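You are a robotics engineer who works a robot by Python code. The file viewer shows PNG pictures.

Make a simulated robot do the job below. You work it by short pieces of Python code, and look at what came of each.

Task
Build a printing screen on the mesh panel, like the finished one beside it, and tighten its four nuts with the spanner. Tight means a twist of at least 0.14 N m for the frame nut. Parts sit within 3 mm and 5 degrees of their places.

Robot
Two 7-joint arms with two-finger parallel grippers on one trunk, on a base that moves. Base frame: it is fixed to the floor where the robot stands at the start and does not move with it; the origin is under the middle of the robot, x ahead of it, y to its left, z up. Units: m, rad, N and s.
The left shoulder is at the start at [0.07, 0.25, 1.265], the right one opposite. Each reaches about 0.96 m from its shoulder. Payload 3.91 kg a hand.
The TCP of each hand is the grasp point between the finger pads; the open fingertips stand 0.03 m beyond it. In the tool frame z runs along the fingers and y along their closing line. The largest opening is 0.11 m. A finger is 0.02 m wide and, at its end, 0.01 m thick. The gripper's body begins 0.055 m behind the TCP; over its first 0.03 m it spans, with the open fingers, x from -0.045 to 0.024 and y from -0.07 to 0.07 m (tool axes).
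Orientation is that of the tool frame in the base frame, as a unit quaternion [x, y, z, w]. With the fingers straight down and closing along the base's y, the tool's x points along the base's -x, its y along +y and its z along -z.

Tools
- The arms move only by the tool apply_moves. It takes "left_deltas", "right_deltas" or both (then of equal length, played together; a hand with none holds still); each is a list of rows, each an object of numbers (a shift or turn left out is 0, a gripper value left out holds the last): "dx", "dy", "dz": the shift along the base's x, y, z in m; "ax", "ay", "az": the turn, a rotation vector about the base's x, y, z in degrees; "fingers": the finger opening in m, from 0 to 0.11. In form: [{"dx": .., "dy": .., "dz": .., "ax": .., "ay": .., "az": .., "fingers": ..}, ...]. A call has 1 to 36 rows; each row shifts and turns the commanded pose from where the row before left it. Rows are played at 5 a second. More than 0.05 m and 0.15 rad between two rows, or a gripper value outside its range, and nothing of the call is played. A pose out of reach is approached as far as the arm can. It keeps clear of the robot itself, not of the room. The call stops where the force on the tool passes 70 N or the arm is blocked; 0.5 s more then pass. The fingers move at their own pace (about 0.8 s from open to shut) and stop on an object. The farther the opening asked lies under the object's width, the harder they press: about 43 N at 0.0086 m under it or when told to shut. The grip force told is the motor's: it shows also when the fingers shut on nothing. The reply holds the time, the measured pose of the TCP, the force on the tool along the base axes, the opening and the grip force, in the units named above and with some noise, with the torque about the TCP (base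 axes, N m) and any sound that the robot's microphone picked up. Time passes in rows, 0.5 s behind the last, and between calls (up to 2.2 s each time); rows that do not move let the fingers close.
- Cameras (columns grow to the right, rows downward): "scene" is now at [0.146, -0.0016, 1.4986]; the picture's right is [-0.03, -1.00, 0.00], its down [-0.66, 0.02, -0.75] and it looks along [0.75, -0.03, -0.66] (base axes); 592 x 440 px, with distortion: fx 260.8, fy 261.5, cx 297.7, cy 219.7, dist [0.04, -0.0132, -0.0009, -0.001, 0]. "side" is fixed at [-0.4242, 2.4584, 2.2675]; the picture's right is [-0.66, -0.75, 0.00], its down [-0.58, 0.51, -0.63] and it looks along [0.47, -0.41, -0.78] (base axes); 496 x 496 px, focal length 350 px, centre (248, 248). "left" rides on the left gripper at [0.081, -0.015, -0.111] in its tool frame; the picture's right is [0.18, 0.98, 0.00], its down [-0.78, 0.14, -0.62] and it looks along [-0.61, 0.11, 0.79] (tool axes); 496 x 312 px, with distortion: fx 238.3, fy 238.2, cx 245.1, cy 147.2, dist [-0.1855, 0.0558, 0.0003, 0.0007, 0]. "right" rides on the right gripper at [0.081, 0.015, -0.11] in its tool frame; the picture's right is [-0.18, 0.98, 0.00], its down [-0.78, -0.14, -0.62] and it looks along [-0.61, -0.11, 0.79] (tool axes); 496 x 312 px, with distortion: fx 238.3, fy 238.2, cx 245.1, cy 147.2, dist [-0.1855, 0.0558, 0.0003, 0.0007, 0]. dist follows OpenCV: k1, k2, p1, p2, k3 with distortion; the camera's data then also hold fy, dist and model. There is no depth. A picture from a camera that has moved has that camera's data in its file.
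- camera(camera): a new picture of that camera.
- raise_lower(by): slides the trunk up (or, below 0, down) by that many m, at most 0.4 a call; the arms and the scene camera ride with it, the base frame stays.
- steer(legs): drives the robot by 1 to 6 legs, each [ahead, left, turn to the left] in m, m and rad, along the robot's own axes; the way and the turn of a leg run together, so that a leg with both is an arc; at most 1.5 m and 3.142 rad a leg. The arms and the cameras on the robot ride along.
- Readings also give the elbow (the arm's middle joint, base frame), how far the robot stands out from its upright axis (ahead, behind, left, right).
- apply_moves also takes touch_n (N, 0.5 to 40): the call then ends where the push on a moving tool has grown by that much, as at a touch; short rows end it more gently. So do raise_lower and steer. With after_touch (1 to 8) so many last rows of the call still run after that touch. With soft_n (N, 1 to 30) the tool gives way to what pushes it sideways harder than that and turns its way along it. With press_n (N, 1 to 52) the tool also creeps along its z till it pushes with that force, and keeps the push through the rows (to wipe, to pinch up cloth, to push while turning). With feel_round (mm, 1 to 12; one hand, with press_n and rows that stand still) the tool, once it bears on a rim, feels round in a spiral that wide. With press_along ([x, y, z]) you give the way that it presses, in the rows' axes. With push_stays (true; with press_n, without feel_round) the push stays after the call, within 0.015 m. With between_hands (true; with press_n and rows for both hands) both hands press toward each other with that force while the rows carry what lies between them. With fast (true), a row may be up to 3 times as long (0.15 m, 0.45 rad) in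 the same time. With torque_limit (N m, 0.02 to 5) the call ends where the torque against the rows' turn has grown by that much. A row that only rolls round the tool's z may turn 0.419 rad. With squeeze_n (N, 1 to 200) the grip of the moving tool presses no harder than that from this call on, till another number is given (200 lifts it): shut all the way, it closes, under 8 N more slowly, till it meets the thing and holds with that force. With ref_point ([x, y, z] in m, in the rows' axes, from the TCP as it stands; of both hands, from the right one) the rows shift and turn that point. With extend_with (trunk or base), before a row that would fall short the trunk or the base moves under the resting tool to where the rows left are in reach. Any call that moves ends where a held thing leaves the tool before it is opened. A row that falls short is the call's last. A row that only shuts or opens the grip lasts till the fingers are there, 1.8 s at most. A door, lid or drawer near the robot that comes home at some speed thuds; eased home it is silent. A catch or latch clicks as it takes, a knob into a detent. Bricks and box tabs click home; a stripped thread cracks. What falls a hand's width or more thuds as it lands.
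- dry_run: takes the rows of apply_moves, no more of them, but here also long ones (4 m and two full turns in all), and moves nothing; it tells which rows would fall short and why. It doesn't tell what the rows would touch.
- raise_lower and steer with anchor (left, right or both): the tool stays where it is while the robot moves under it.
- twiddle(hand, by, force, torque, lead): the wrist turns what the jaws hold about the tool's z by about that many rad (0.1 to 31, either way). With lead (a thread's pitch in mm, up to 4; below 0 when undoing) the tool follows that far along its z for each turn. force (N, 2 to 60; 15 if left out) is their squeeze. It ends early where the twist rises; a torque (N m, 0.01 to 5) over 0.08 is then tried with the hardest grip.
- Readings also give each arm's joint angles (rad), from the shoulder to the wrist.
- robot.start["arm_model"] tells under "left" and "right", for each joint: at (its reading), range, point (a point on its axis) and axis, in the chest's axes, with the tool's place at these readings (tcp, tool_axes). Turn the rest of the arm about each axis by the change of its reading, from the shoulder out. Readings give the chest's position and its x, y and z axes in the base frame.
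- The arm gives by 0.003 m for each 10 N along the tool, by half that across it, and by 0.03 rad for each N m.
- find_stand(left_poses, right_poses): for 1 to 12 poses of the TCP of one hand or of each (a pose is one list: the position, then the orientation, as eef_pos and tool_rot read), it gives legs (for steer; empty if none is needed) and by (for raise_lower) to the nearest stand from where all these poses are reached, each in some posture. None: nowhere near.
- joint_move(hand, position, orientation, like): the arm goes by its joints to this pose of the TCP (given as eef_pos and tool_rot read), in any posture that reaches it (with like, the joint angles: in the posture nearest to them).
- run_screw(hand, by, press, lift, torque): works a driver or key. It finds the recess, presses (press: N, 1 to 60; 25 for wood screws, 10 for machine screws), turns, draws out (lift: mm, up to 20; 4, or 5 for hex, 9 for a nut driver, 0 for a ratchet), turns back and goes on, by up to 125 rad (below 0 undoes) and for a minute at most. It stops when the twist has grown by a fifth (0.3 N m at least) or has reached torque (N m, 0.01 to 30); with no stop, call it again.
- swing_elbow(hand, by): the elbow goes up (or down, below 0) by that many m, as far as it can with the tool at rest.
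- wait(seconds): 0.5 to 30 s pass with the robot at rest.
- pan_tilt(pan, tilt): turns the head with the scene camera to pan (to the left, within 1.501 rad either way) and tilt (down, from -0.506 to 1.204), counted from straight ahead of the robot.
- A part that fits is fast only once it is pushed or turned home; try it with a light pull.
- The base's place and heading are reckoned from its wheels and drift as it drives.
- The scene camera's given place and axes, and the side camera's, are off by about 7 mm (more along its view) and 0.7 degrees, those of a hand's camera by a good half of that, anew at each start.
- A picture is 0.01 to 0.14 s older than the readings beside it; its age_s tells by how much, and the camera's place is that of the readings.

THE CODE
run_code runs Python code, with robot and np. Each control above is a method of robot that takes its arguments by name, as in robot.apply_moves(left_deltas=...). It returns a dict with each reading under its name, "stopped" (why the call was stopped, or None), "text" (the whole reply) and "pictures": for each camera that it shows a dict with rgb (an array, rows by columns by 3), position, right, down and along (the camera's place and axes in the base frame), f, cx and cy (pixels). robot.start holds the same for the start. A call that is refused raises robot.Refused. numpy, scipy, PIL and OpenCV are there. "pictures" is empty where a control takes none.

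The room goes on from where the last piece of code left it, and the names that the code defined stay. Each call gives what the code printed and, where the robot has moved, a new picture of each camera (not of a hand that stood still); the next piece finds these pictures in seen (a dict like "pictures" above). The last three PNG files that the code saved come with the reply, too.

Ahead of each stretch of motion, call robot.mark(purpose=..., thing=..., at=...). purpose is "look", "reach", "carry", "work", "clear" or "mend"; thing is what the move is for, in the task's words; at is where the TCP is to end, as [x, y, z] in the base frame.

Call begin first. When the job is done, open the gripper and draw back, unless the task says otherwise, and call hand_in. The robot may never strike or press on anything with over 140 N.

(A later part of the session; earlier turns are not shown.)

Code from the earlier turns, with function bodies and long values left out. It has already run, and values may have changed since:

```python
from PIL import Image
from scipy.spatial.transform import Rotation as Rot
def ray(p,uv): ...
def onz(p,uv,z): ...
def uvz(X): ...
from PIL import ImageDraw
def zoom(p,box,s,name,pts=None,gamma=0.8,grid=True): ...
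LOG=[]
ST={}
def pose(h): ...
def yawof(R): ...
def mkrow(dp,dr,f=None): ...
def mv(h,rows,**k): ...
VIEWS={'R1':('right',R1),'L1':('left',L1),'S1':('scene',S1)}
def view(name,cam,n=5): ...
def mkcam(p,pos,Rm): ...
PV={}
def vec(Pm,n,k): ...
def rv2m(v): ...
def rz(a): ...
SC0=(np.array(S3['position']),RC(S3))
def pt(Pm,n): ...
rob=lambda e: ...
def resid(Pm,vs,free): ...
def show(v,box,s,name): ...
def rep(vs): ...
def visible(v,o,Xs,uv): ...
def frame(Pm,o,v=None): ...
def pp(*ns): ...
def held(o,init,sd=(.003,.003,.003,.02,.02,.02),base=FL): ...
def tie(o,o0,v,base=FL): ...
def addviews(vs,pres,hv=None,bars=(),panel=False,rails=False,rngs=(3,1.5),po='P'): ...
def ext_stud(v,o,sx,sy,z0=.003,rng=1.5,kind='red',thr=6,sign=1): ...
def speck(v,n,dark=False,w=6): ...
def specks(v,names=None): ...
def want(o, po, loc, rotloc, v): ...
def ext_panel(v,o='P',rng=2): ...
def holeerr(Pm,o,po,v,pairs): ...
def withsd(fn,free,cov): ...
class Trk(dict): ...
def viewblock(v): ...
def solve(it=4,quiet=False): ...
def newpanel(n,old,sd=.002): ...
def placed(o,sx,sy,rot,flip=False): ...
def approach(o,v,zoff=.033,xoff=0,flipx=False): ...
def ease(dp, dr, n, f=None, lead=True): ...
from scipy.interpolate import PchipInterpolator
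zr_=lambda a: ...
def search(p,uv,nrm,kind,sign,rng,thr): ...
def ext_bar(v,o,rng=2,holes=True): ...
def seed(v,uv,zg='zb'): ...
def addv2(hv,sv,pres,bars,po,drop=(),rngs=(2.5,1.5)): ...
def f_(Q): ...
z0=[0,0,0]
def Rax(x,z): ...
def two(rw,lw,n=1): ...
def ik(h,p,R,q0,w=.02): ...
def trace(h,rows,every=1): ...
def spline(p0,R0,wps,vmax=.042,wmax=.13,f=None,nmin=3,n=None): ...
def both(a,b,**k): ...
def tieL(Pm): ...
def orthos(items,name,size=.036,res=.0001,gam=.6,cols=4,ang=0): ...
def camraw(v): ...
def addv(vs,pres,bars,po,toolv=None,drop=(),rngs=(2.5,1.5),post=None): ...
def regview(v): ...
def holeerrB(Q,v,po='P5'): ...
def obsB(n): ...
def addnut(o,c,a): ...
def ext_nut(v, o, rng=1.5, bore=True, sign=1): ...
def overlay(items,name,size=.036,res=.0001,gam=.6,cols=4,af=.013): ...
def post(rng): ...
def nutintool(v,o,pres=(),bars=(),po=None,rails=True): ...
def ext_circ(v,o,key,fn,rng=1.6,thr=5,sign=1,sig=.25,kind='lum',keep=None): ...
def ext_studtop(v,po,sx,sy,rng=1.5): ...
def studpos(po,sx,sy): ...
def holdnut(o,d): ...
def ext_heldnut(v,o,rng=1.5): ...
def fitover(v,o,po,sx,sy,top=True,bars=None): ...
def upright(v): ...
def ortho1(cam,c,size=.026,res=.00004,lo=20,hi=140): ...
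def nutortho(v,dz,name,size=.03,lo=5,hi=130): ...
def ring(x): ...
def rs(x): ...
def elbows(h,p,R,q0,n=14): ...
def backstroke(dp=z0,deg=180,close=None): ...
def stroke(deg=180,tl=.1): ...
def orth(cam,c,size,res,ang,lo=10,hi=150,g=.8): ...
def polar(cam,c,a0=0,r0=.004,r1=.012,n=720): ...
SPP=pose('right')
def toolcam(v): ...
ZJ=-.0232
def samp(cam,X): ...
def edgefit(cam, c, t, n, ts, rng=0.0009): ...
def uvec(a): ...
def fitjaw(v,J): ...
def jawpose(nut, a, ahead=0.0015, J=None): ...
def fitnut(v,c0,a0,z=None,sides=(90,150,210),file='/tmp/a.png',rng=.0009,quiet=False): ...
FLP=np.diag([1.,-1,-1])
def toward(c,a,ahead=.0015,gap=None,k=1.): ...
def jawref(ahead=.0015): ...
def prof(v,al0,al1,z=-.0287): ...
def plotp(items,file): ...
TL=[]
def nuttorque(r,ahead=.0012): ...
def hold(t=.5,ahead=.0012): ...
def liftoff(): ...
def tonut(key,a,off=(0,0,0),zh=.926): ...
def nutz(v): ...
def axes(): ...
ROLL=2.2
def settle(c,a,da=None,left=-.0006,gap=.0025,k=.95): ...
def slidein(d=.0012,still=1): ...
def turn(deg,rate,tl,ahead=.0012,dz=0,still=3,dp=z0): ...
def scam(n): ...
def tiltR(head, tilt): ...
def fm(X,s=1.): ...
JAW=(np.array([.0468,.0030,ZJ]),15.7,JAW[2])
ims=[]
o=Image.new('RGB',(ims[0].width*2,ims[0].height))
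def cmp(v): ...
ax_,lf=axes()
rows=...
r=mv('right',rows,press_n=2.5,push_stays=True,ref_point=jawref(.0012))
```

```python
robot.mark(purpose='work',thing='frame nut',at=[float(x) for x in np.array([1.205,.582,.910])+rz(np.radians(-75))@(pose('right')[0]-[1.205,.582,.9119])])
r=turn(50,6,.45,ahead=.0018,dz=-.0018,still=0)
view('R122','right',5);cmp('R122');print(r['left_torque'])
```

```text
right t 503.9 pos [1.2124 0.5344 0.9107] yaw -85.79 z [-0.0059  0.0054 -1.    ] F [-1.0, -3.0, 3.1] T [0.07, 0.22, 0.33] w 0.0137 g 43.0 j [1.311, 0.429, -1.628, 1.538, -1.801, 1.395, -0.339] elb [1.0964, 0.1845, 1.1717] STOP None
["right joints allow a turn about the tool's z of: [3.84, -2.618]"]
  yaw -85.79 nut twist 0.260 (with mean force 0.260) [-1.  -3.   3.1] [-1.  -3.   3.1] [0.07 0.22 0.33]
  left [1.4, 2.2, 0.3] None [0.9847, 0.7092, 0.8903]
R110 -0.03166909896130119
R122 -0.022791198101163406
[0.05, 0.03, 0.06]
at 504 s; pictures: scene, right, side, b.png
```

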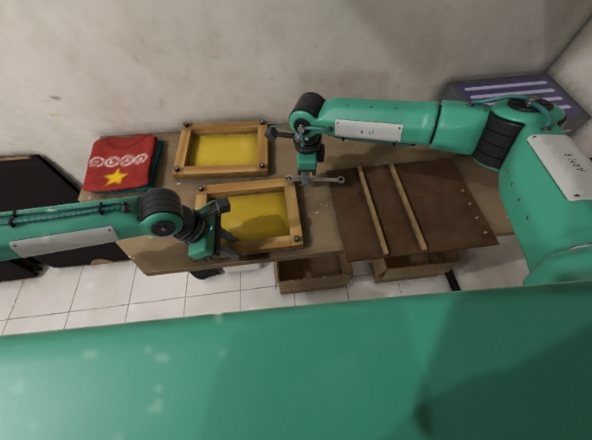

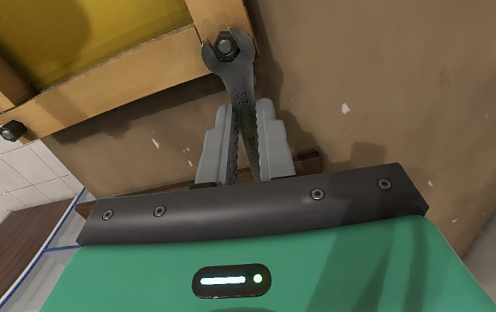

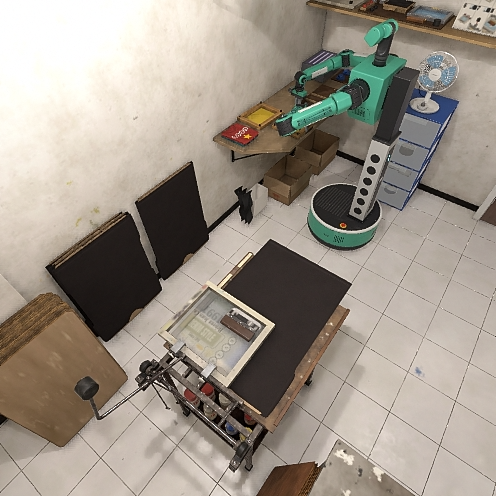

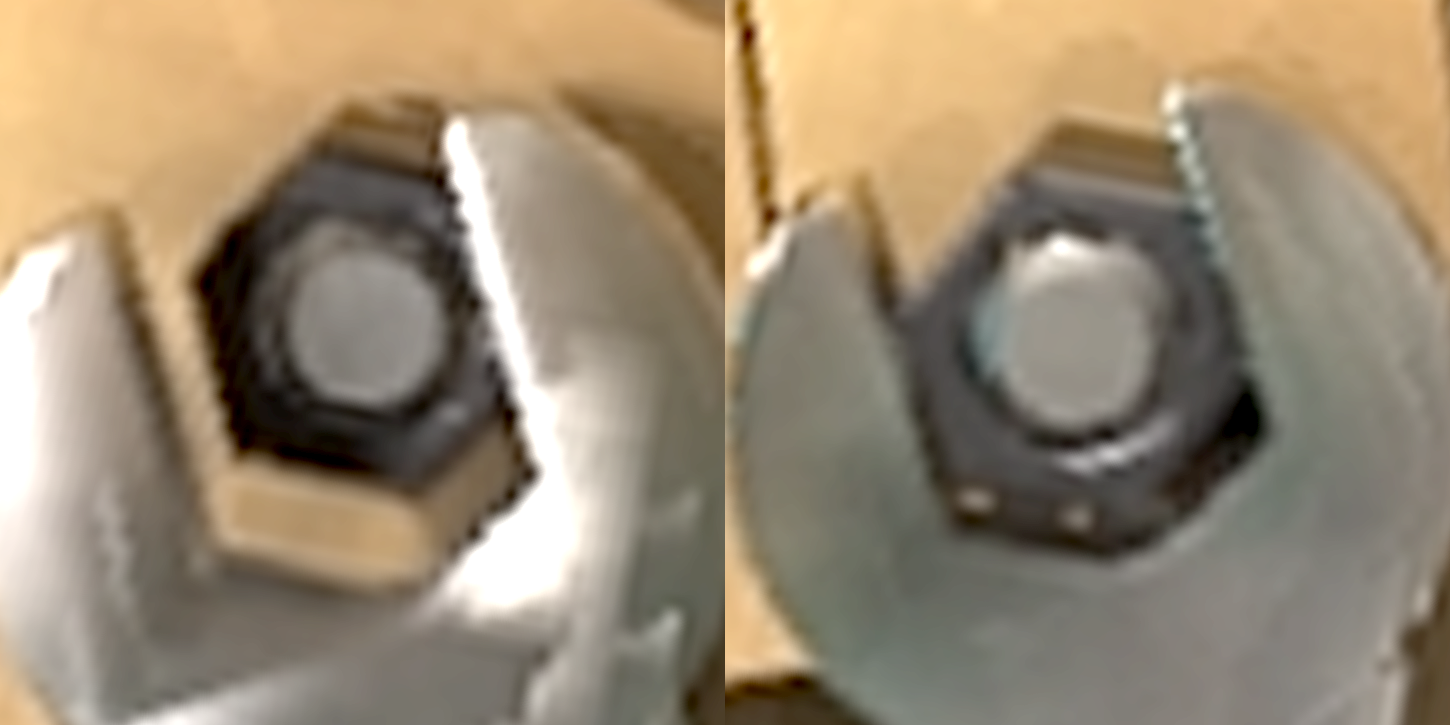

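```python
for t in TL: print('t %.1f yaw %.1f  %.3f %.3f'%t)
print()
for L in LOG:
    if L['time']>380 and 'right_torque' in L: print(L['time'],L['right_eef_pos'],'%.1f'%yawof(Rot.from_quat(L['right_tool_rot'])),L['right_contact_force'],L['right_torque'],'|',L['left_contact_force'],str(L['stopped'])[:20])
```

```text
t 411.3 yaw -176.8  0.111 0.111
t 413.9 yaw -188.8  0.060 0.096
t 416.0 yaw -201.2  0.006 0.006
t 418.0 yaw -210.9  0.126 0.133
t 420.7 yaw -231.1  0.263 0.223
t 421.2 yaw -231.1  0.223 0.206
t 422.6 yaw -227.3  0.058 0.058
t 426.0 yaw -127.2  0.022 0.022
t 434.4 yaw -183.8  0.030 0.027
t 437.9 yaw -208.6  0.110 0.141
t 442.0 yaw -230.4  0.246 0.266
t 443.5 yaw -226.9  0.055 0.055
t 448.8 yaw -93.9  -0.015 -0.015
t 458.9 yaw -128.3  0.050 0.076
t 461.8 yaw -163.4  0.126 0.116
t 464.7 yaw -183.6  0.056 0.117
t 466.8 yaw -191.7  0.058 0.107
t 470.3 yaw -205.7  0.047 0.084
t 471.4 yaw -206.2  -0.031 -0.031
t 472.6 yaw -207.4  -0.005 -0.005
t 473.3 yaw -209.7  0.224 0.224
t 473.8 yaw -209.9  0.057 0.081
t 474.2 yaw -210.0  0.015 0.015
t 474.9 yaw -215.3  0.031 0.031
t 475.4 yaw -215.3  0.049 0.039
t 476.9 yaw -211.4  0.022 0.022
t 479.8 yaw -154.0  0.021 0.021
t 487.8 yaw -183.4  1.483 1.483
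t 489.3 yaw -169.7  0.332 0.332
t 490.5 yaw -165.7  0.011 0.011
t 503.9 yaw -85.8  0.260 0.260

387.9 [1.0179, 0.537, 0.9127] -132.1 [-0.5, -0.2, 0.2] [0.0, 0.03, -0.02] | [-0.6, -0.2, 0.7] the twist at the wri
390.7 [1.1914, 0.3307, 0.9323] -73.7 [0.0, 0.6, 0.2] [-0.02, 0.01, -0.01] | [-0.2, 0.2, -0.1] None
393.2 [1.2007, 0.2848, 0.9257] -253.6 [-0.4, 0.6, -0.1] [0.0, -0.03, 0.0] | [0.0, -0.3, 0.3] None
394.5 [1.2044, 0.277, 0.899] -253.6 [0.1, -0.4, 0.1] [0.01, -0.02, 0.01] | [-0.8, 0.4, 0.7] None
395.0 [1.2043, 0.2767, 0.8991] -253.5 [-0.1, 0.5, -0.8] [0.04, 0.01, -0.02] | [-0.2, 1.4, 0.1] None
399.3 [0.9796, 0.5094, 0.9299] -146.8 [-0.7, -0.3, -1.0] [0.0, 0.0, 0.0] | [-0.1, -0.1, 0.1] None
400.2 [0.9795, 0.51, 0.9174] -146.9 [-0.4, 0.1, -1.2] [0.03, 0.0, 0.03] | [0.0, -0.6, -0.3] None
401.2 [0.9787, 0.5098, 0.916] -146.9 [0.9, -0.5, 1.6] [0.09, -0.09, -0.02] | [0.6, -0.1, -0.6] None
402.2 [0.9777, 0.5103, 0.9157] -146.9 [0.2, 0.2, 1.5] [0.02, -0.06, 0.03] | [0.2, -0.3, 0.8] None
403.8 [0.9781, 0.5096, 0.9169] -146.8 [-0.5, 0.4, 1.2] [0.09, -0.06, 0.05] | [1.5, 0.5, -0.5] None
405.8 [0.9789, 0.5082, 0.9118] -146.9 [-0.1, 0.9, -1.6] [0.02, -0.01, -0.03] | [0.5, 0.6, 0.0] None
411.3 [0.9725, 0.532, 0.9084] -176.8 [-0.5, -2.3, 1.4] [0.03, -0.1, 0.0] | [0.6, 0.3, 0.1] None
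413.9 [0.9708, 0.5427, 0.9089] -188.8 [-1.1, -0.1, -3.1] [0.07, 0.13, 0.05] | [0.5, -0.5, -0.2] None
416.0 [0.9723, 0.5529, 0.9104] -201.2 [-0.2, 1.0, -0.3] [-0.01, -0.04, 0.05] | [-0.1, -0.5, -0.1] stopped in row 7 (ri
418.0 [0.9754, 0.5614, 0.9099] -210.9 [-1.0, 2.2, -0.7] [0.05, -0.01, 0.2] | [-0.1, 0.0, 0.5] None
420.7 [0.9863, 0.5751, 0.9099] -231.1 [-2.8, 0.3, 0.4] [0.11, 0.03, 0.17] | [-0.2, -0.9, -1.2] None
421.2 [0.9864, 0.5751, 0.9099] -231.1 [-2.8, 0.3, -0.3] [0.12, 0.08, 0.13] | [0.7, -0.2, 0.2] None
422.6 [0.9849, 0.5724, 0.9233] -227.3 [-0.2, -0.6, -0.9] [0.02, -0.05, 0.03] | [-0.2, 0.3, 0.0] None
426.0 [1.1313, 0.7781, 0.9227] -127.2 [0.3, -0.7, -0.9] [0.0, -0.05, -0.01] | [0.0, -0.1, -0.8] None
427.0 [1.1326, 0.7774, 0.9209] -128.6 [0.6, 0.8, -0.4] [0.01, -0.02, 0.04] | [0.4, 0.0, -0.1] None
427.9 [1.1319, 0.7785, 0.9165] -128.7 [-0.9, 0.3, 0.6] [0.1, -0.09, -0.06] | [-0.1, -0.1, 0.1] None
429.5 [1.1346, 0.7782, 0.9157] -128.6 [-0.3, 0.4, -1.6] [-0.01, 0.04, 0.02] | [-0.1, -0.5, 0.2] None
430.4 [1.1339, 0.778, 0.9103] -128.6 [0.1, -0.2, -1.2] [0.0, 0.04, 0.02] | [0.0, -0.3, 0.1] None
434.4 [1.1129, 0.8187, 0.9097] -183.8 [-0.4, -0.2, -2.7] [0.07, 0.09, 0.02] | [0.0, 0.2, 0.3] None
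437.9 [1.1186, 0.8402, 0.9092] -208.6 [0.8, -1.9, 0.1] [-0.04, -0.04, 0.04] | [0.5, 0.7, 0.4] None
442.0 [1.1294, 0.855, 0.911] -230.4 [1.0, 0.5, -1.9] [-0.11, 0.05, 0.3] | [-0.6, 0.5, -0.5] None
443.5 [1.1266, 0.8519, 0.9225] -226.9 [-0.5, -0.5, -1.1] [0.02, 0.04, 0.02] | [-0.4, 0.6, -0.4] None
448.8 [0.9741, 0.7511, 0.9286] -93.9 [-0.1, 0.9, -1.1] [0.03, 0.02, -0.01] | [0.0, 0.9, -0.2] None
450.2 [0.9737, 0.751, 0.9286] -93.9 [0.3, 0.8, -0.4] [0.0, 0.0, -0.04] | [-1.6, 0.1, 7.6] None
451.1 [0.9744, 0.7487, 0.9182] -93.4 [-0.2, 0.3, -0.3] [0.02, 0.0, -0.04] | [-1.2, 0.3, 5.8] None
452.1 [0.975, 0.7514, 0.9162] -93.4 [0.6, -0.2, 1.8] [0.14, 0.0, -0.08] | [-0.9, 0.5, 4.8] None
453.8 [0.9751, 0.7515, 0.9161] -93.5 [0.3, 0.8, 2.1] [0.15, -0.02, -0.03] | [-1.0, 2.3, 5.0] None
455.9 [0.9753, 0.7517, 0.9109] -93.4 [-2.2, 0.3, -1.1] [-0.02, 0.06, 0.12] | [-0.2, 1.1, 5.1] None
458.9 [0.9467, 0.7593, 0.9115] -128.3 [-3.2, 1.4, -4.1] [-0.07, 0.06, 0.22] | [2.1, 0.7, 5.1] None
461.8 [0.9296, 0.7822, 0.9118] -163.4 [-0.1, 0.9, 2.3] [0.09, -0.1, 0.17] | [0.8, 0.2, 6.6] None
464.7 [0.9268, 0.8003, 0.9111] -183.6 [-3.2, 0.9, -0.1] [0.03, 0.02, 0.1] | [2.3, 0.8, 7.3] None
466.8 [0.9279, 0.8059, 0.9113] -191.7 [-2.6, -0.4, -0.3] [0.05, -0.03, 0.02] | [1.8, 0.1, 7.2] None
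470.3 [0.9301, 0.819, 0.9105] -205.7 [0.0, 0.5, 0.2] [0.05, 0.01, 0.07] | [1.7, -0.3, 7.2] None
471.4 [0.931, 0.8184, 0.9094] -206.2 [0.3, 1.0, -0.9] [0.01, -0.01, 0.02] | [1.3, 1.7, 6.8] stopped in row 4 (ri
472.6 [0.9305, 0.8197, 0.9105] -207.4 [0.4, -0.3, -1.6] [0.02, -0.05, -0.01] | [1.4, -0.6, 6.0] stopped in row 4 (ri
473.3 [0.9313, 0.823, 0.9113] -209.7 [-1.3, 1.0, -1.1] [0.0, -0.02, 0.24] | [-0.4, -0.4, 7.0] None
473.8 [0.9315, 0.8233, 0.9113] -209.9 [-2.6, 1.6, -0.9] [0.04, 0.03, 0.07] | [-0.3, -0.2, 5.4] None
474.2 [0.932, 0.8231, 0.9105] -210.0 [-1.4, 2.4, -1.9] [0.08, 0.03, 0.09] | [0.2, 0.3, 0.7] None
474.9 [0.9331, 0.8259, 0.9104] -215.3 [0.6, 0.8, -0.6] [-0.01, 0.01, 0.08] | [0.3, 0.7, -0.3] None
475.4 [0.9331, 0.8259, 0.9104] -215.3 [1.4, -0.6, -0.4] [-0.02, -0.02, 0.06] | [-0.1, 0.5, 0.8] None
476.9 [0.9327, 0.824, 0.9226] -211.4 [-0.1, 0.0, -0.9] [-0.01, 0.0, 0.02] | [-0.6, -0.5, 0.5] None
479.8 [1.1248, 0.5244, 0.928] -154.0 [0.2, -0.6, -0.7] [-0.01, -0.03, -0.01] | [0.5, 0.6, -0.1] None
480.7 [1.1244, 0.5245, 0.9284] -154.0 [0.4, -0.2, -0.6] [0.01, -0.01, -0.02] | [-1.3, 0.3, 8.1] None
481.7 [1.1206, 0.5256, 0.9195] -153.7 [-0.9, 0.2, 0.0] [0.02, -0.03, 0.01] | [-0.8, 1.3, 6.2] None
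483.9 [1.1228, 0.5264, 0.9149] -153.3 [-1.4, 2.7, -0.4] [0.08, 0.01, 0.11] | [-0.8, 0.8, 5.1] None
484.8 [1.1229, 0.5253, 0.9104] -153.3 [-0.9, 1.3, -1.1] [0.01, 0.02, 0.04] | [-0.9, 1.1, 5.9] None
487.8 [1.1612, 0.5822, 0.9099] -183.4 [-5.3, -3.7, -2.3] [-0.09, 0.09, 1.3] | [0.0, 0.3, 0.5] None
489.3 [1.1612, 0.5825, 0.9098] -169.7 [0.2, -2.7, 0.4] [-0.08, 0.08, 0.2] | [0.5, -0.1, -0.2] None
490.5 [1.1614, 0.5808, 0.927] -165.7 [-0.2, -0.3, -0.6] [0.01, 0.02, 0.0] | [-0.5, 0.0, -0.5] None
494.4 [1.2471, 0.554, 0.9275] -36.6 [-0.1, -0.4, -0.6] [0.01, 0.02, -0.01] | [-0.3, -0.8, -0.3] None
495.0 [1.2466, 0.5538, 0.9274] -36.6 [0.0, -0.3, -0.8] [0.02, 0.01, 0.01] | [-0.5, -0.3, 1.0] None
496.8 [1.2466, 0.554, 0.9275] -36.6 [-0.9, 0.0, -0.9] [-0.01, 0.04, -0.02] | [0.8, 1.1, -0.5] None
497.7 [1.2471, 0.5584, 0.9192] -36.1 [-0.3, 0.6, -0.5] [0.01, 0.01, 0.0] | [-0.1, 0.8, 0.7] None
498.3 [1.2475, 0.5567, 0.9197] -36.1 [0.1, 0.2, -0.5] [-0.01, 0.04, 0.01] | [0.8, 0.4, -0.3] None
500.9 [1.2466, 0.5579, 0.9119] -36.5 [0.1, -0.2, -0.7] [0.03, 0.02, 0.02] | [-0.5, -1.0, 1.1] None
503.9 [1.2124, 0.5344, 0.9107] -85.8 [-1.0, -3.0, 3.1] [0.07, 0.22, 0.33] | [1.4, 2.2, 0.3] None
at 504 s; pictures: none, as the robot has not moved
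```

```python
r=turn(7,3.5,.45,ahead=.0012,dz=.0005,still=0,dp=[-.0001,-.0004,0]);print(r['left_torque'])
view('R123','right',5);cmp('R123')
```

```text
right t 504.7 pos [1.2063 0.5326 0.9112] yaw -92.75 z [ 0.0002  0.0085 -1.    ] F [1.1, 0.6, 1.9] T [0.18, 0.1, 0.29] w 0.0137 g 42.6 j [1.304, 0.44, -1.621, 1.566, -1.817, 1.398, -0.195] elb [1.0934, 0.1804, 1.1679] STOP None
["right joints allow a turn about the tool's z of: [3.316, -2.793]"]
  yaw -92.75 nut twist 0.344 (with mean force 0.344) [1.1 0.6 1.9] [1.1 0.6 1.9] [0.18 0.1  0.29]
  left [0.2, -0.2, -0.6] None [0.9846, 0.7093, 0.8903]
[0.06, 0.04, -0.03]
R110 -0.03166909896130119
R123 -0.023398388415788784
at 505 s; pictures: scene, right, side, b.png
```

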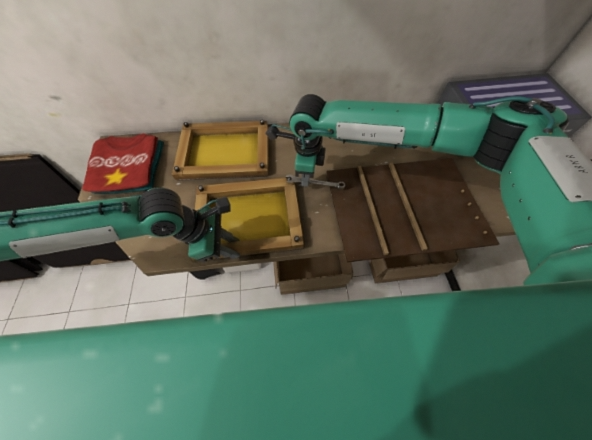

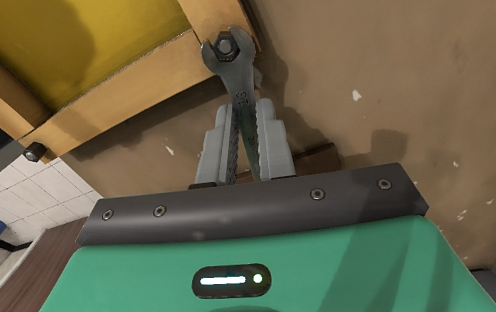

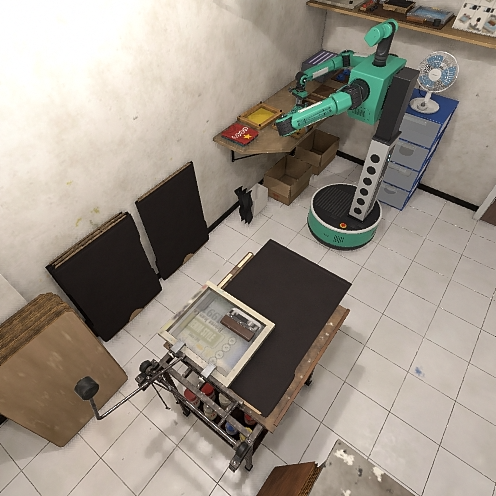

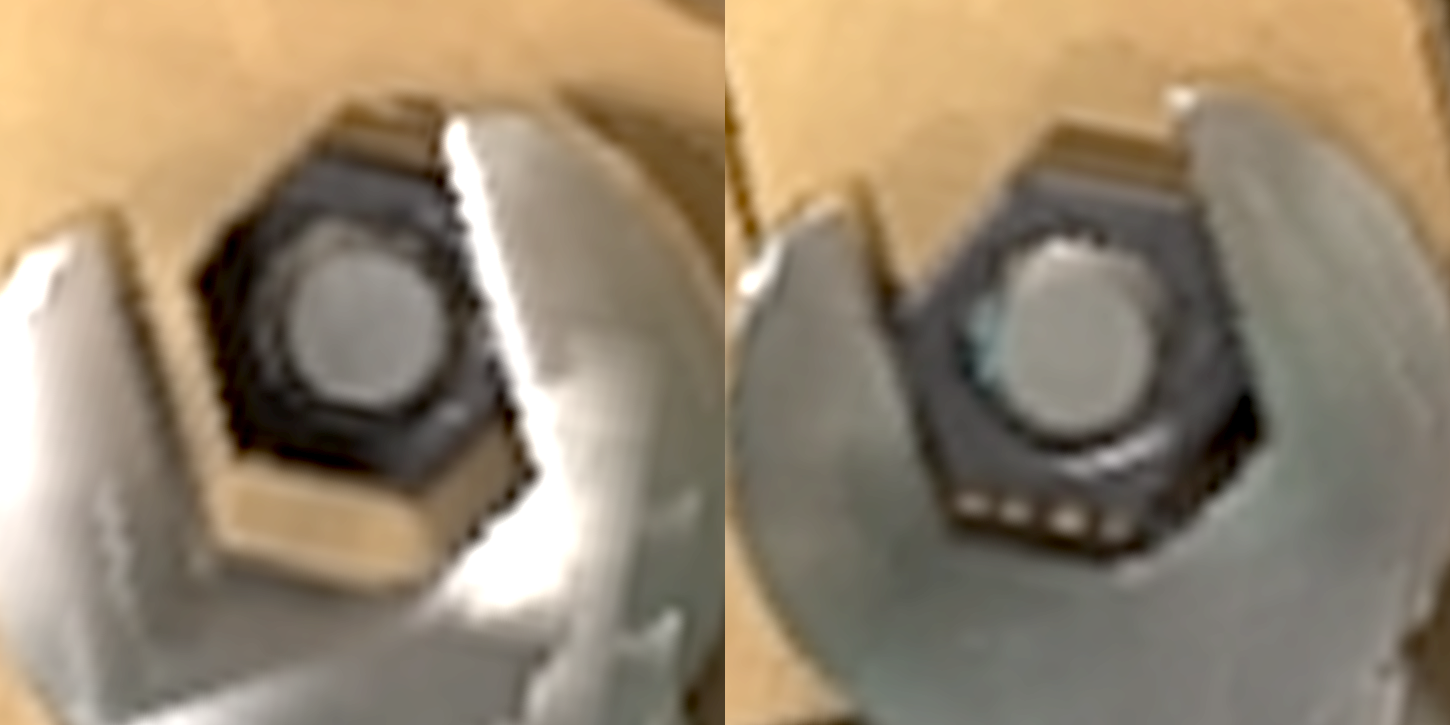

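```python
ps=view('S124','scene',10)
f=zoom(ps,(280,160,400,220),11,'/tmp/b.png')
print([k for k in PV.keys() if k.startswith('m') or k.startswith('s') or k.startswith('S')][:60])
try: print(SC0)
except Exception as e: print(e)
print(ps['position'],ps['along'],VIEWS['S115'][1]['position'])
print([k for k,(h,p) in VIEWS.items() if 385<p['st']['time']<400])
```

```text
['mright0', 'mright1', 'mright2', 'mright3', 'mright4', 'mright5', 'mleft0', 'mleft1', 'mleft2', 'mleft3', 'mleft4', 'mleft5', 'mscene0', 'mscene1', 'mscene2', 'mscene3', 'mscene4', 'mscene5', 'sh', 'Sx', 'Sy', 'Sa']
(array([0.7304, 0.5195, 1.4738]), array([[ 0.0745, -0.8561,  0.5114],
       [-0.9972, -0.0642,  0.0377],
       [ 0.0005, -0.5128, -0.8585]]))
[0.7309 0.5203 1.4755] [ 0.5111  0.0373 -0.8587] [0.7308 0.5208 1.4715]
Traceback (most recent call last):
  File "code191", line 7, in <module>
    print([k for k,(h,p) in VIEWS.items() if 385<p['st']['time']<400])
                                                 ~~~~~~~^^^^^^^^
KeyError: 'time'
at 505 s; pictures: b.png
```

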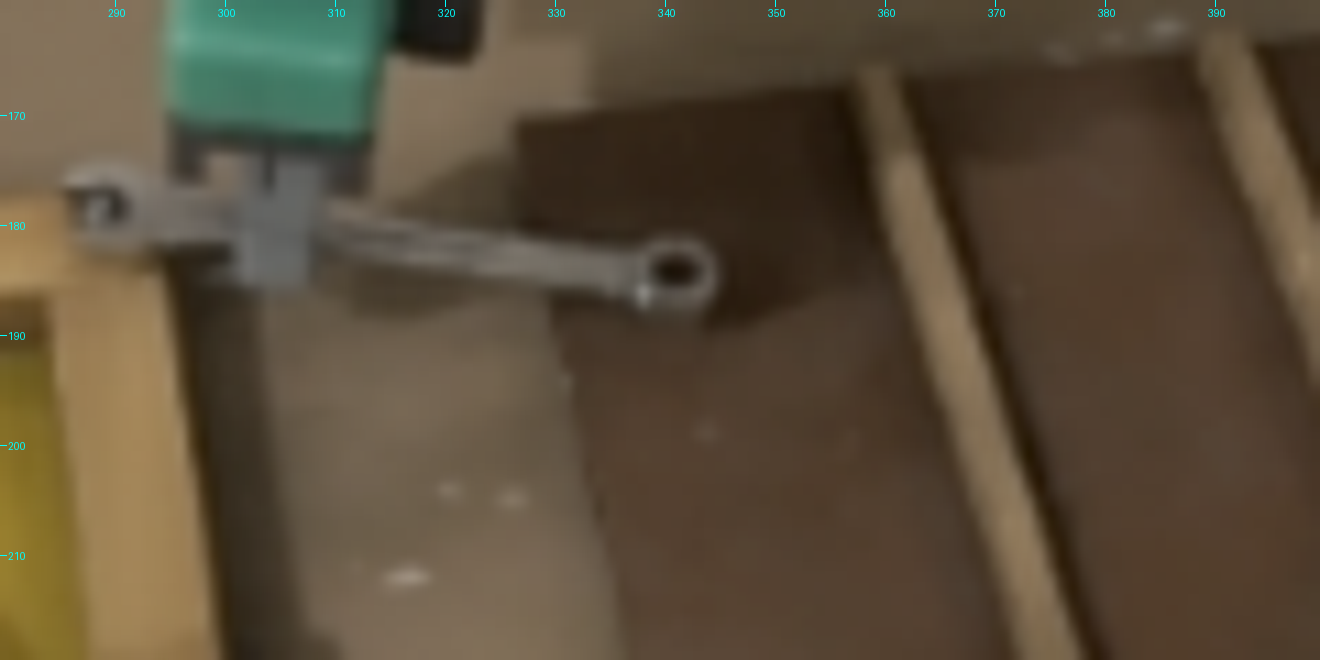

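```python
m=vec(PV,'mscene',6)
def scam(v):
    p=VIEWS[v][1];return mkcam(p,np.array(p['position'])+m[:3],rv2m(m[3:])@SC0[1])
cs=scam('S124');pR,RR=pose('right');RT=RR.as_matrix()@FLP
def onplane(cs,uv_,y,pR,RT):
    o,d=ray(cs,np.array(uv_,float));o_=RT.T@(o-pR);d_=RT.T@d;t=(y-o_[1])/d_[1];return o_+t*d_
print('nut',onplane(cs,f(104,205),.0034,pR,RT),'ring',onplane(cs,f(676,270),0.,pR,RT),'mid',onplane(cs,f(480,252),0.,pR,RT),onplane(cs,f(340,225),0.,pR,RT))
print([(k,p['st']['time']) for k,(h,p) in VIEWS.items() if 385<p['st'].get('time',0)<400])
print(uvz(SPP[0]))
for uv_ in [(900,150),(985,420),(1240,90),(1310,280)]: print(uvz(onz(cs,np.array(f(*uv_)),.8707)))
```

```text
nut [ 0.0485  0.0034 -0.0216] ring [-0.1017  0.     -0.0268] mid [-0.0506  0.     -0.0282] [-0.0134  0.     -0.0234]
Traceback (most recent call last):
  File "code192", line 8, in <module>
    print([(k,p['st']['time']) for k,(h,p) in VIEWS.items() if 385<p['st'].get('time',0)<400])
                                                                   ~^^^^^^
KeyError: 'st'
at 505 s; pictures: none, as the robot has not moved
```

```python
RT0=SPP[1].as_matrix()@FLP;G=np.array([0,0,-.026])
Rp=Rot.from_rotvec(RT0[:,1]*np.radians(2.7))*SPP[1];Pp_=SPP[0]+RT0@G-Rp.as_matrix()@FLP@G
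print(Pp_,Rp.as_matrix()[:,2])
liftoff()
if np.linalg.norm(ST['right_contact_force'])<3:
    pR,RR=pose('right');dy=-253.5-(yawof(RR) if yawof(RR)<0 else yawof(RR)-360)
    # yaw along a straight rotation about z, the pitch added in the last rows
    n=22;w=np.ones(n);w[0]=w[-1]=.5;w[-2]=.8;s=np.r_[0,np.cumsum(w)]/w.sum()
    Rz_=Rot.from_euler('z',dy,degrees=True)*RR;res=(Rp*Rz_.inv()).as_rotvec()
    hov=Pp_+[0,0,.016]
    g=PchipInterpolator([0,.15,.5,.85,1],np.array([pR,pR+(hov-pR)*[.1,.1,0]+[0,0,.018],pR+(hov-pR)*[.55,.55,0]+[0,0,.024],hov+(pR-hov)*[.04,.04,0]+[0,0,.018],hov]))
    Ps=g(s);Rs=[Rot.from_rotvec(res*np.clip((x-.6)/.4,0,1))*Rot.from_euler('z',dy*x,degrees=True)*RR for x in s]
    rowsR=[mkrow(Ps[i+1]-Ps[i],np.degrees((Rs[i+1]*Rs[i].inv()).as_rotvec())) for i in range(n)]
    print(max(np.linalg.norm([q['ax'],q['ay'],q['az']]) for q in rowsR))
    pL,RL=pose('left');zl=RL.as_matrix()[:,2];PLend=np.array([1.0,.90,1.03]);rv=(tiltR(268,38)*RL.inv()).as_rotvec()
    rowsL=[mkrow(z0,z0,.056)]*3+spline(pL,RL,[(pL-zl*.05,rv*.1),(PLend,rv)],n=11,f=.056);rowsL+=[mkrow(z0,z0)]*(n-len(rowsL))
    trace('left',rowsL[:14],4);trace('right',rowsR,5)
    robot.mark(purpose='carry',thing='spanner',at=[float(x) for x in Pp_])
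    r=both(rowsR,rowsL)
    ps=view('S125','scene',8);pr=view('R125','right',5);zoom(ps,(160,110,440,280),5,'/tmp/b.png');zoom(pr,(0,0,496,312),3,'/tmp/c.png')
```

```text
[1.2046 0.2755 0.8991] [-0.017   0.0404 -0.999 ]
right t 506.1 pos [1.2102 0.5341 0.9233] yaw -89.51 z [-0.0042 -0.0014 -1.    ] F [-0.9, 0.2, 0.1] T [0.03, 0.0, 0.0] w 0.0137 g 43.1 j [1.323, 0.438, -1.618, 1.559, -1.794, 1.417, -0.26] elb [1.0964, 0.1829, 1.1751] STOP None
["right joints allow a turn about the tool's z of: [3.316, -2.618]"]
  yaw -89.51 nut twist -0.042 (with mean force -0.042) [-0.9  0.2  0.1] [-0.9  0.2  0.1] [0.03 0.   0.  ]
7.888172573607024
left 0 [ 1.11  0.94 -1.67  2.17  1.2  -0.89  2.84] err 0.000 elbow [0.99 0.94 1.15]
left 4 [ 1.16  1.01 -1.64  2.22  1.3  -0.92  2.78] err 0.000 elbow [0.98 0.95 1.17]
left 8 [ 1.24  1.2  -1.55  2.21  1.67 -0.98  2.4 ] err 0.000 elbow [0.92 0.99 1.21]
left 12 [ 1.26  1.34 -1.46  2.01  2.04 -1.17  1.89] err 0.000 elbow [0.88 1.01 1.23]
left 13 [ 1.26  1.34 -1.45  1.97  2.08 -1.2   1.82] err 0.000 elbow [0.88 1.01 1.23]
right 0 [ 1.33  0.44 -1.61  1.55 -1.79  1.43 -0.2 ] err 0.000 elbow [ 1.11 -0.03  1.18]
right 5 [ 1.31  0.58 -1.55  1.66 -1.79  1.47  0.45] err 0.000 elbow [ 1.09 -0.08  1.18]
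right 10 [ 1.27  0.77 -1.5   1.76 -1.8   1.47  1.03] err 0.000 elbow [ 1.04 -0.14  1.18]
right 15 [ 1.21  0.95 -1.46  1.8  -1.8   1.43  1.58] err 0.000 elbow [ 0.98 -0.19  1.18]
right 20 [ 1.15  1.01 -1.42  1.78 -1.8   1.39  2.16] err 0.000 elbow [ 0.96 -0.2   1.17]
right 21 [ 1.14  1.01 -1.42  1.78 -1.8   1.38  2.23] err 0.000 elbow [ 0.96 -0.2   1.17]
right t 511.6 pos [1.2034 0.2766 0.916 ] yaw -253.23 z [-0.0189  0.0315 -0.9993] F [-0.2, -0.2, 0.3] T [-0.05, -0.01, 0.02] w 0.0137 g 43.5 j [1.131, 1.016, -1.414, 1.796, -1.813, 1.391, 2.232] elb [0.9761, -0.0202, 1.1713] STOP None
["left joints allow a turn about the tool's z of: [4.887, -1.222]", "right joints allow a turn about the tool's z of: [0.698, -5.236]"]
left t 511.6 pos [0.9999 0.8994 1.0286] yaw 88.03 z [-0.0213 -0.6149 -0.7883] F [0.7, -0.4, 0.3] T [-0.01, 0.04, -0.03] w 0.0559 g 0.0 j [1.278, 1.349, -1.475, 1.977, 2.082, -1.194, 1.819] elb [0.6653, 1.158, 1.2368] STOP None
["left joints allow a turn about the tool's z of: [4.887, -1.222]", "right joints allow a turn about the tool's z of: [0.698, -5.236]"]
at 512 s; pictures: scene, right, left, side, b.png, c.png
```

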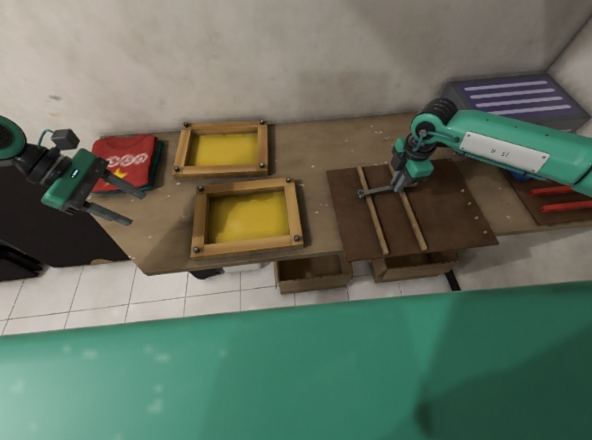

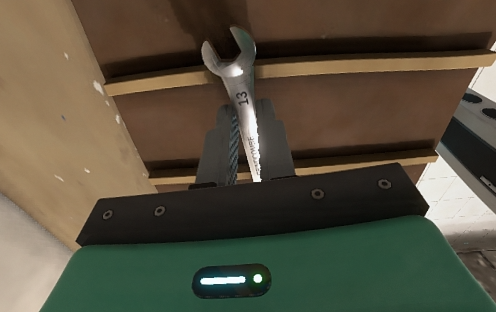

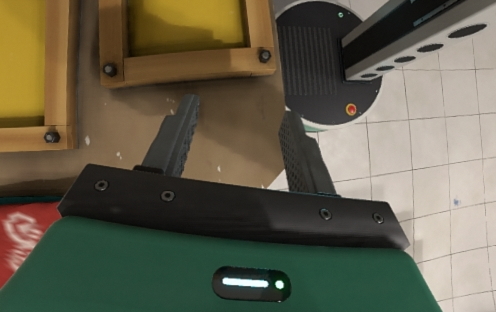

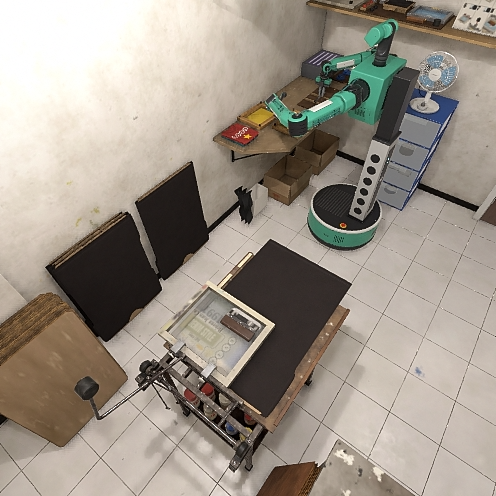

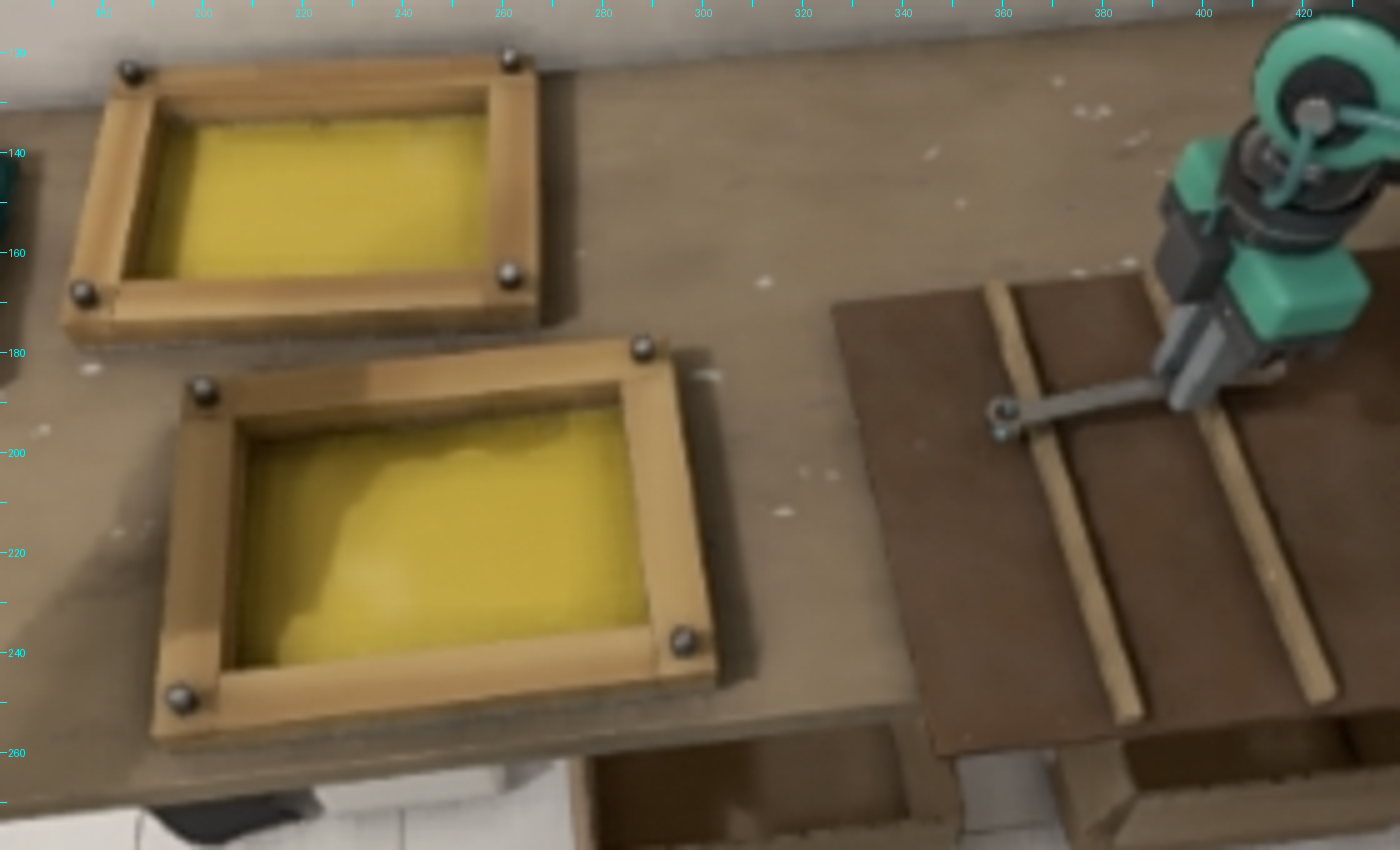

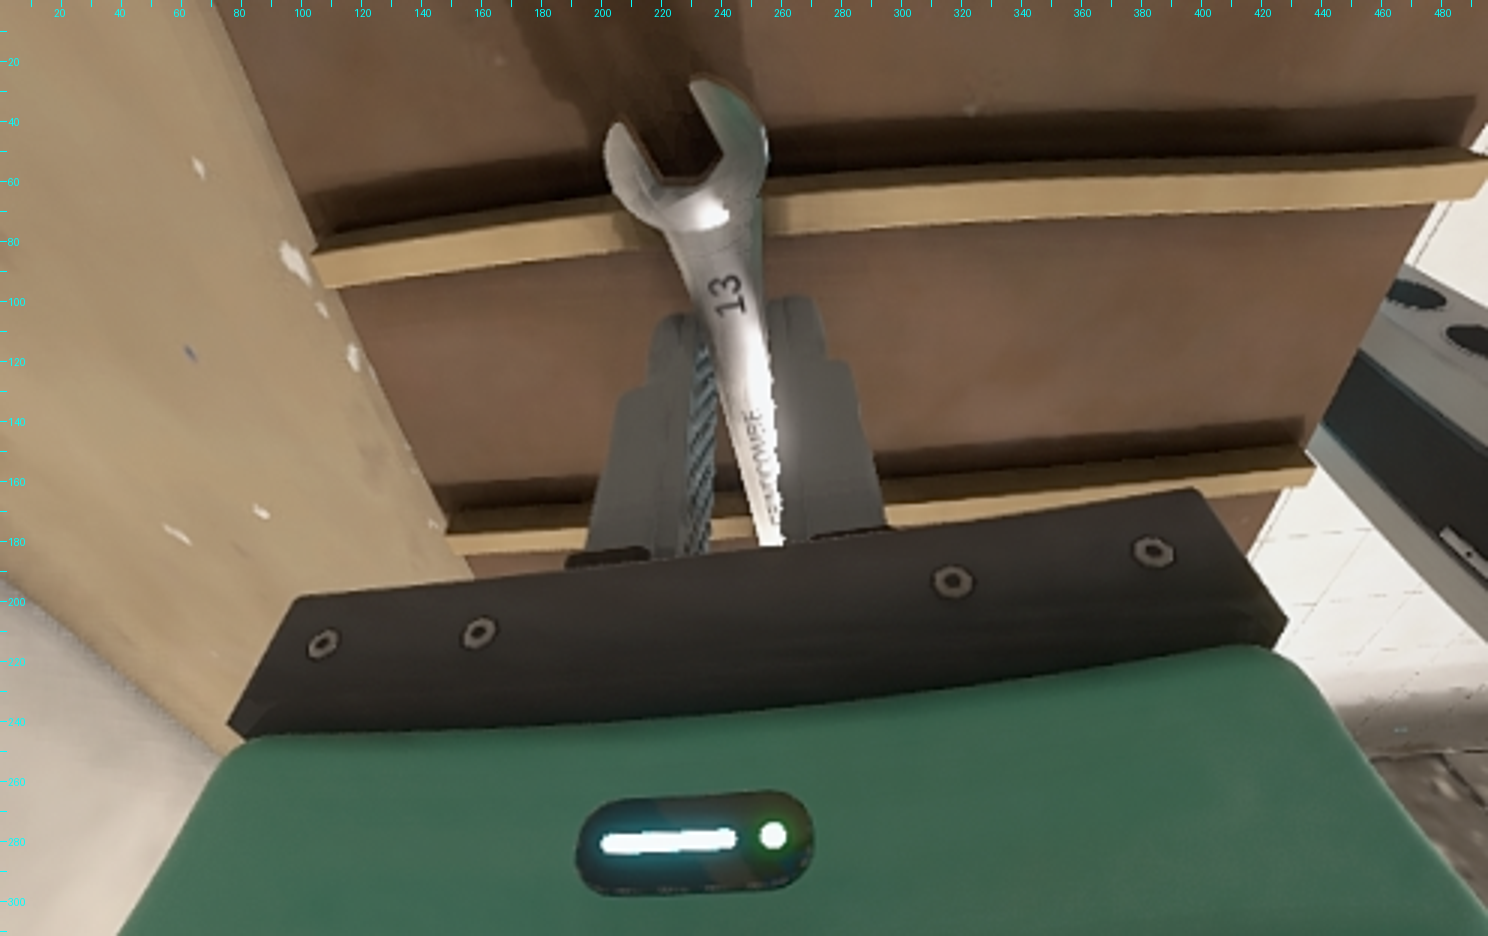

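```python
pR,RR=pose('right');d=Pp_-pR;print(d)
rows=[mkrow([d[0]*.6,d[1]*.6,-.005],z0),mkrow([d[0]*.4,d[1]*.4,-.005],z0),mkrow([0,0,-.004],z0),mkrow([0,0,-.002],z0),mkrow([0,0,-.0012],z0)]
r=mv('right',rows,touch_n=3)
pr=view('R126','right',5);ps=view('S126','scene',8);zoom(ps,(340,160,440,215),13,'/tmp/b.png');zoom(pr,(150,0,350,190),5,'/tmp/c.png')
```

```text
[ 0.0012 -0.0011 -0.0169]
right t 513.4 pos [1.2038 0.2749 0.8988] yaw -253.16 z [-0.021   0.0355 -0.9992] F [-0.1, 0.3, 0.2] T [-0.04, 0.0, 0.0] w 0.0137 g 42.8 j [1.105, 1.007, -1.421, 1.773, -1.827, 1.361, 2.22] elb [0.982, -0.0162, 1.1636] STOP stopped in row 5 (right hand): the force on the tool changed by as much as was asked; the commanded pose now lies on the row's line, as far along as the tool got
["right joints allow a turn about the tool's z of: [0.698, -5.236]", "stopped in row 5 (right hand): the force on the tool changed by as much as was asked; the commanded pose now lies on the row's line, as far along as the tool got"]
at 513 s; pictures: scene, right, side, b.png, c.png
```

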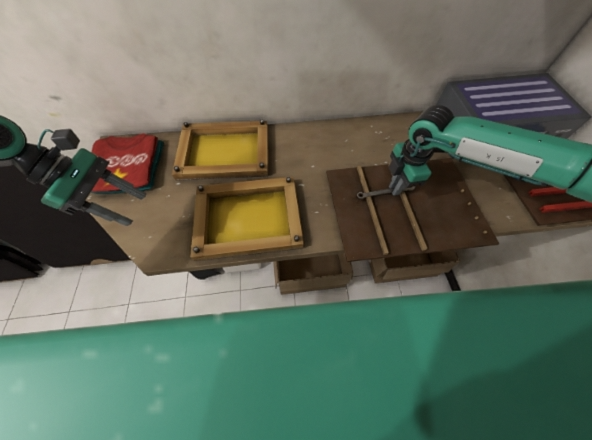

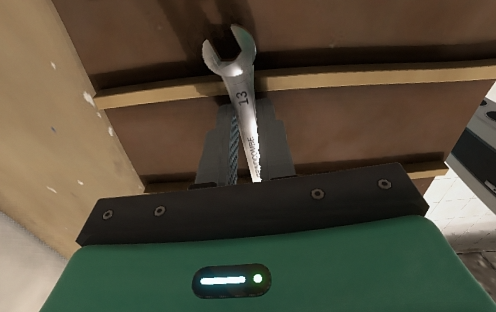

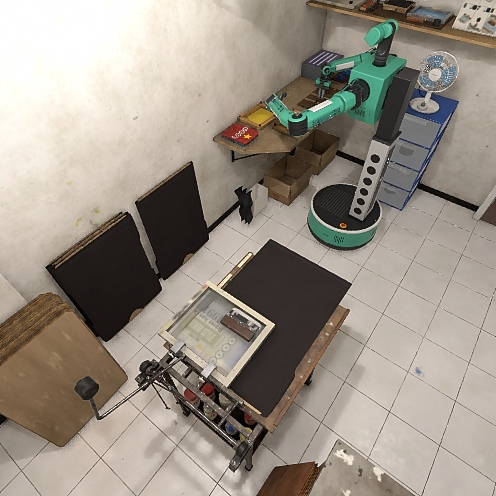

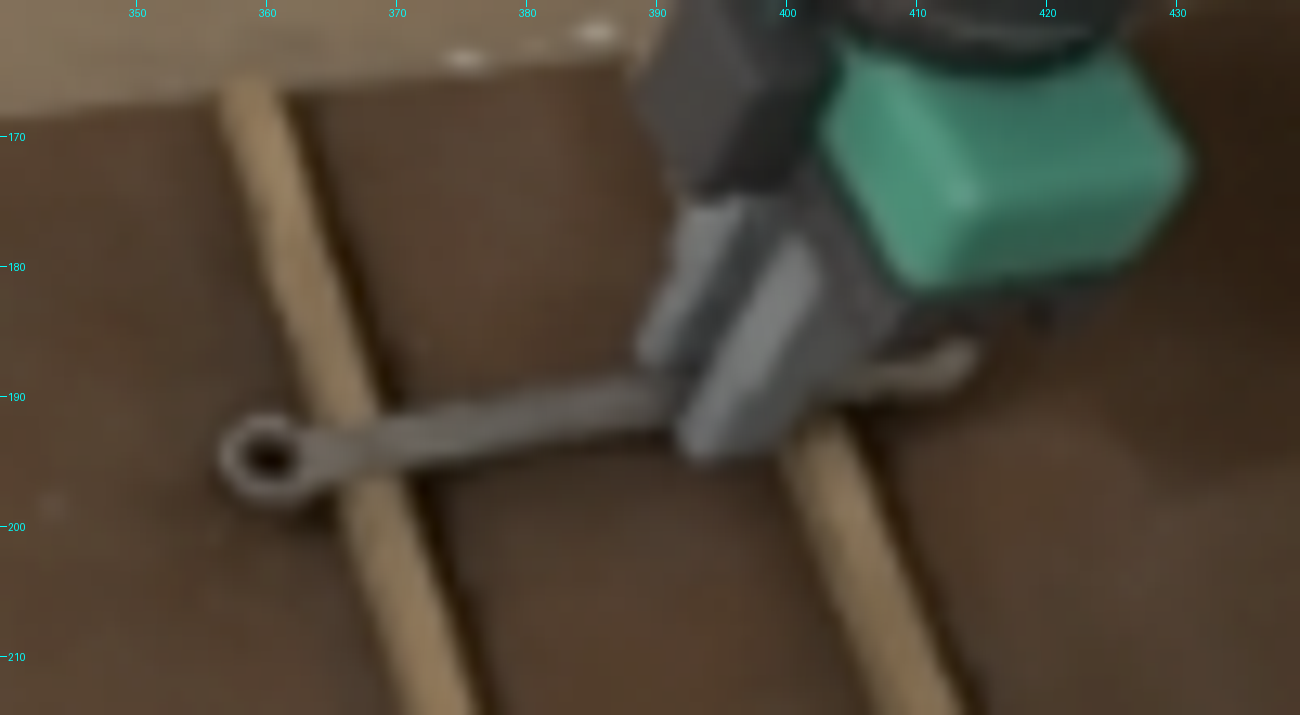

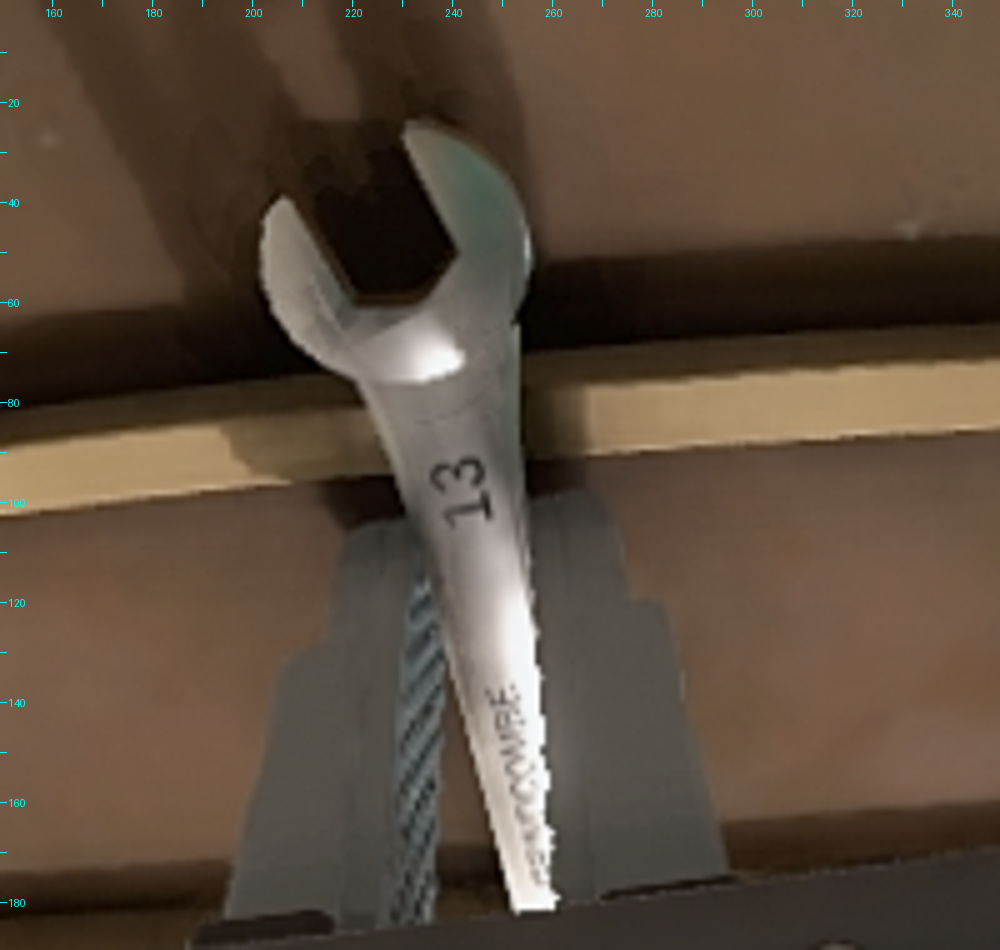

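```python
pR,RR=pose('right');PE=pR+np.array([-.07,-.05,.14])
robot.mark(purpose='clear',thing='spanner',at=[float(x) for x in PE])
rows=[mkrow(z0,z0,.04)]+spline(pR,RR,[(pR+[0,0,.03],z0),(PE,z0)],n=7,f=.04)
r=mv('right',rows)
ps=view('S127','scene',12);pl=view('L127','left',5);pr=view('R127','right',5)
zoom(ps,(160,110,320,270),8,'/tmp/b.png');zoom(ps,(320,150,460,270),8,'/tmp/c.png')
import re
for L in LOG:
    t=L.get('text','')
    for l in t.split('\n'):
        if re.search('sound|heard|crack|thud|click|microphone',l,re.I): print(L['time'],l)
```

```text
right t 515.6 pos [1.1364 0.2243 1.0399] yaw -253.16 z [-0.0182  0.0359 -0.9992] F [-0.2, 0.0, -0.2] T [0.02, 0.0, 0.0] w 0.0397 g 0.1 j [1.232, 1.269, -1.281, 2.082, -1.641, 1.566, 2.25] elb [0.9106, -0.0785, 1.2271] STOP None
["right joints allow a turn about the tool's z of: [0.698, -5.236]"]
at 516 s; pictures: scene, right, side, b.png, c.png
```

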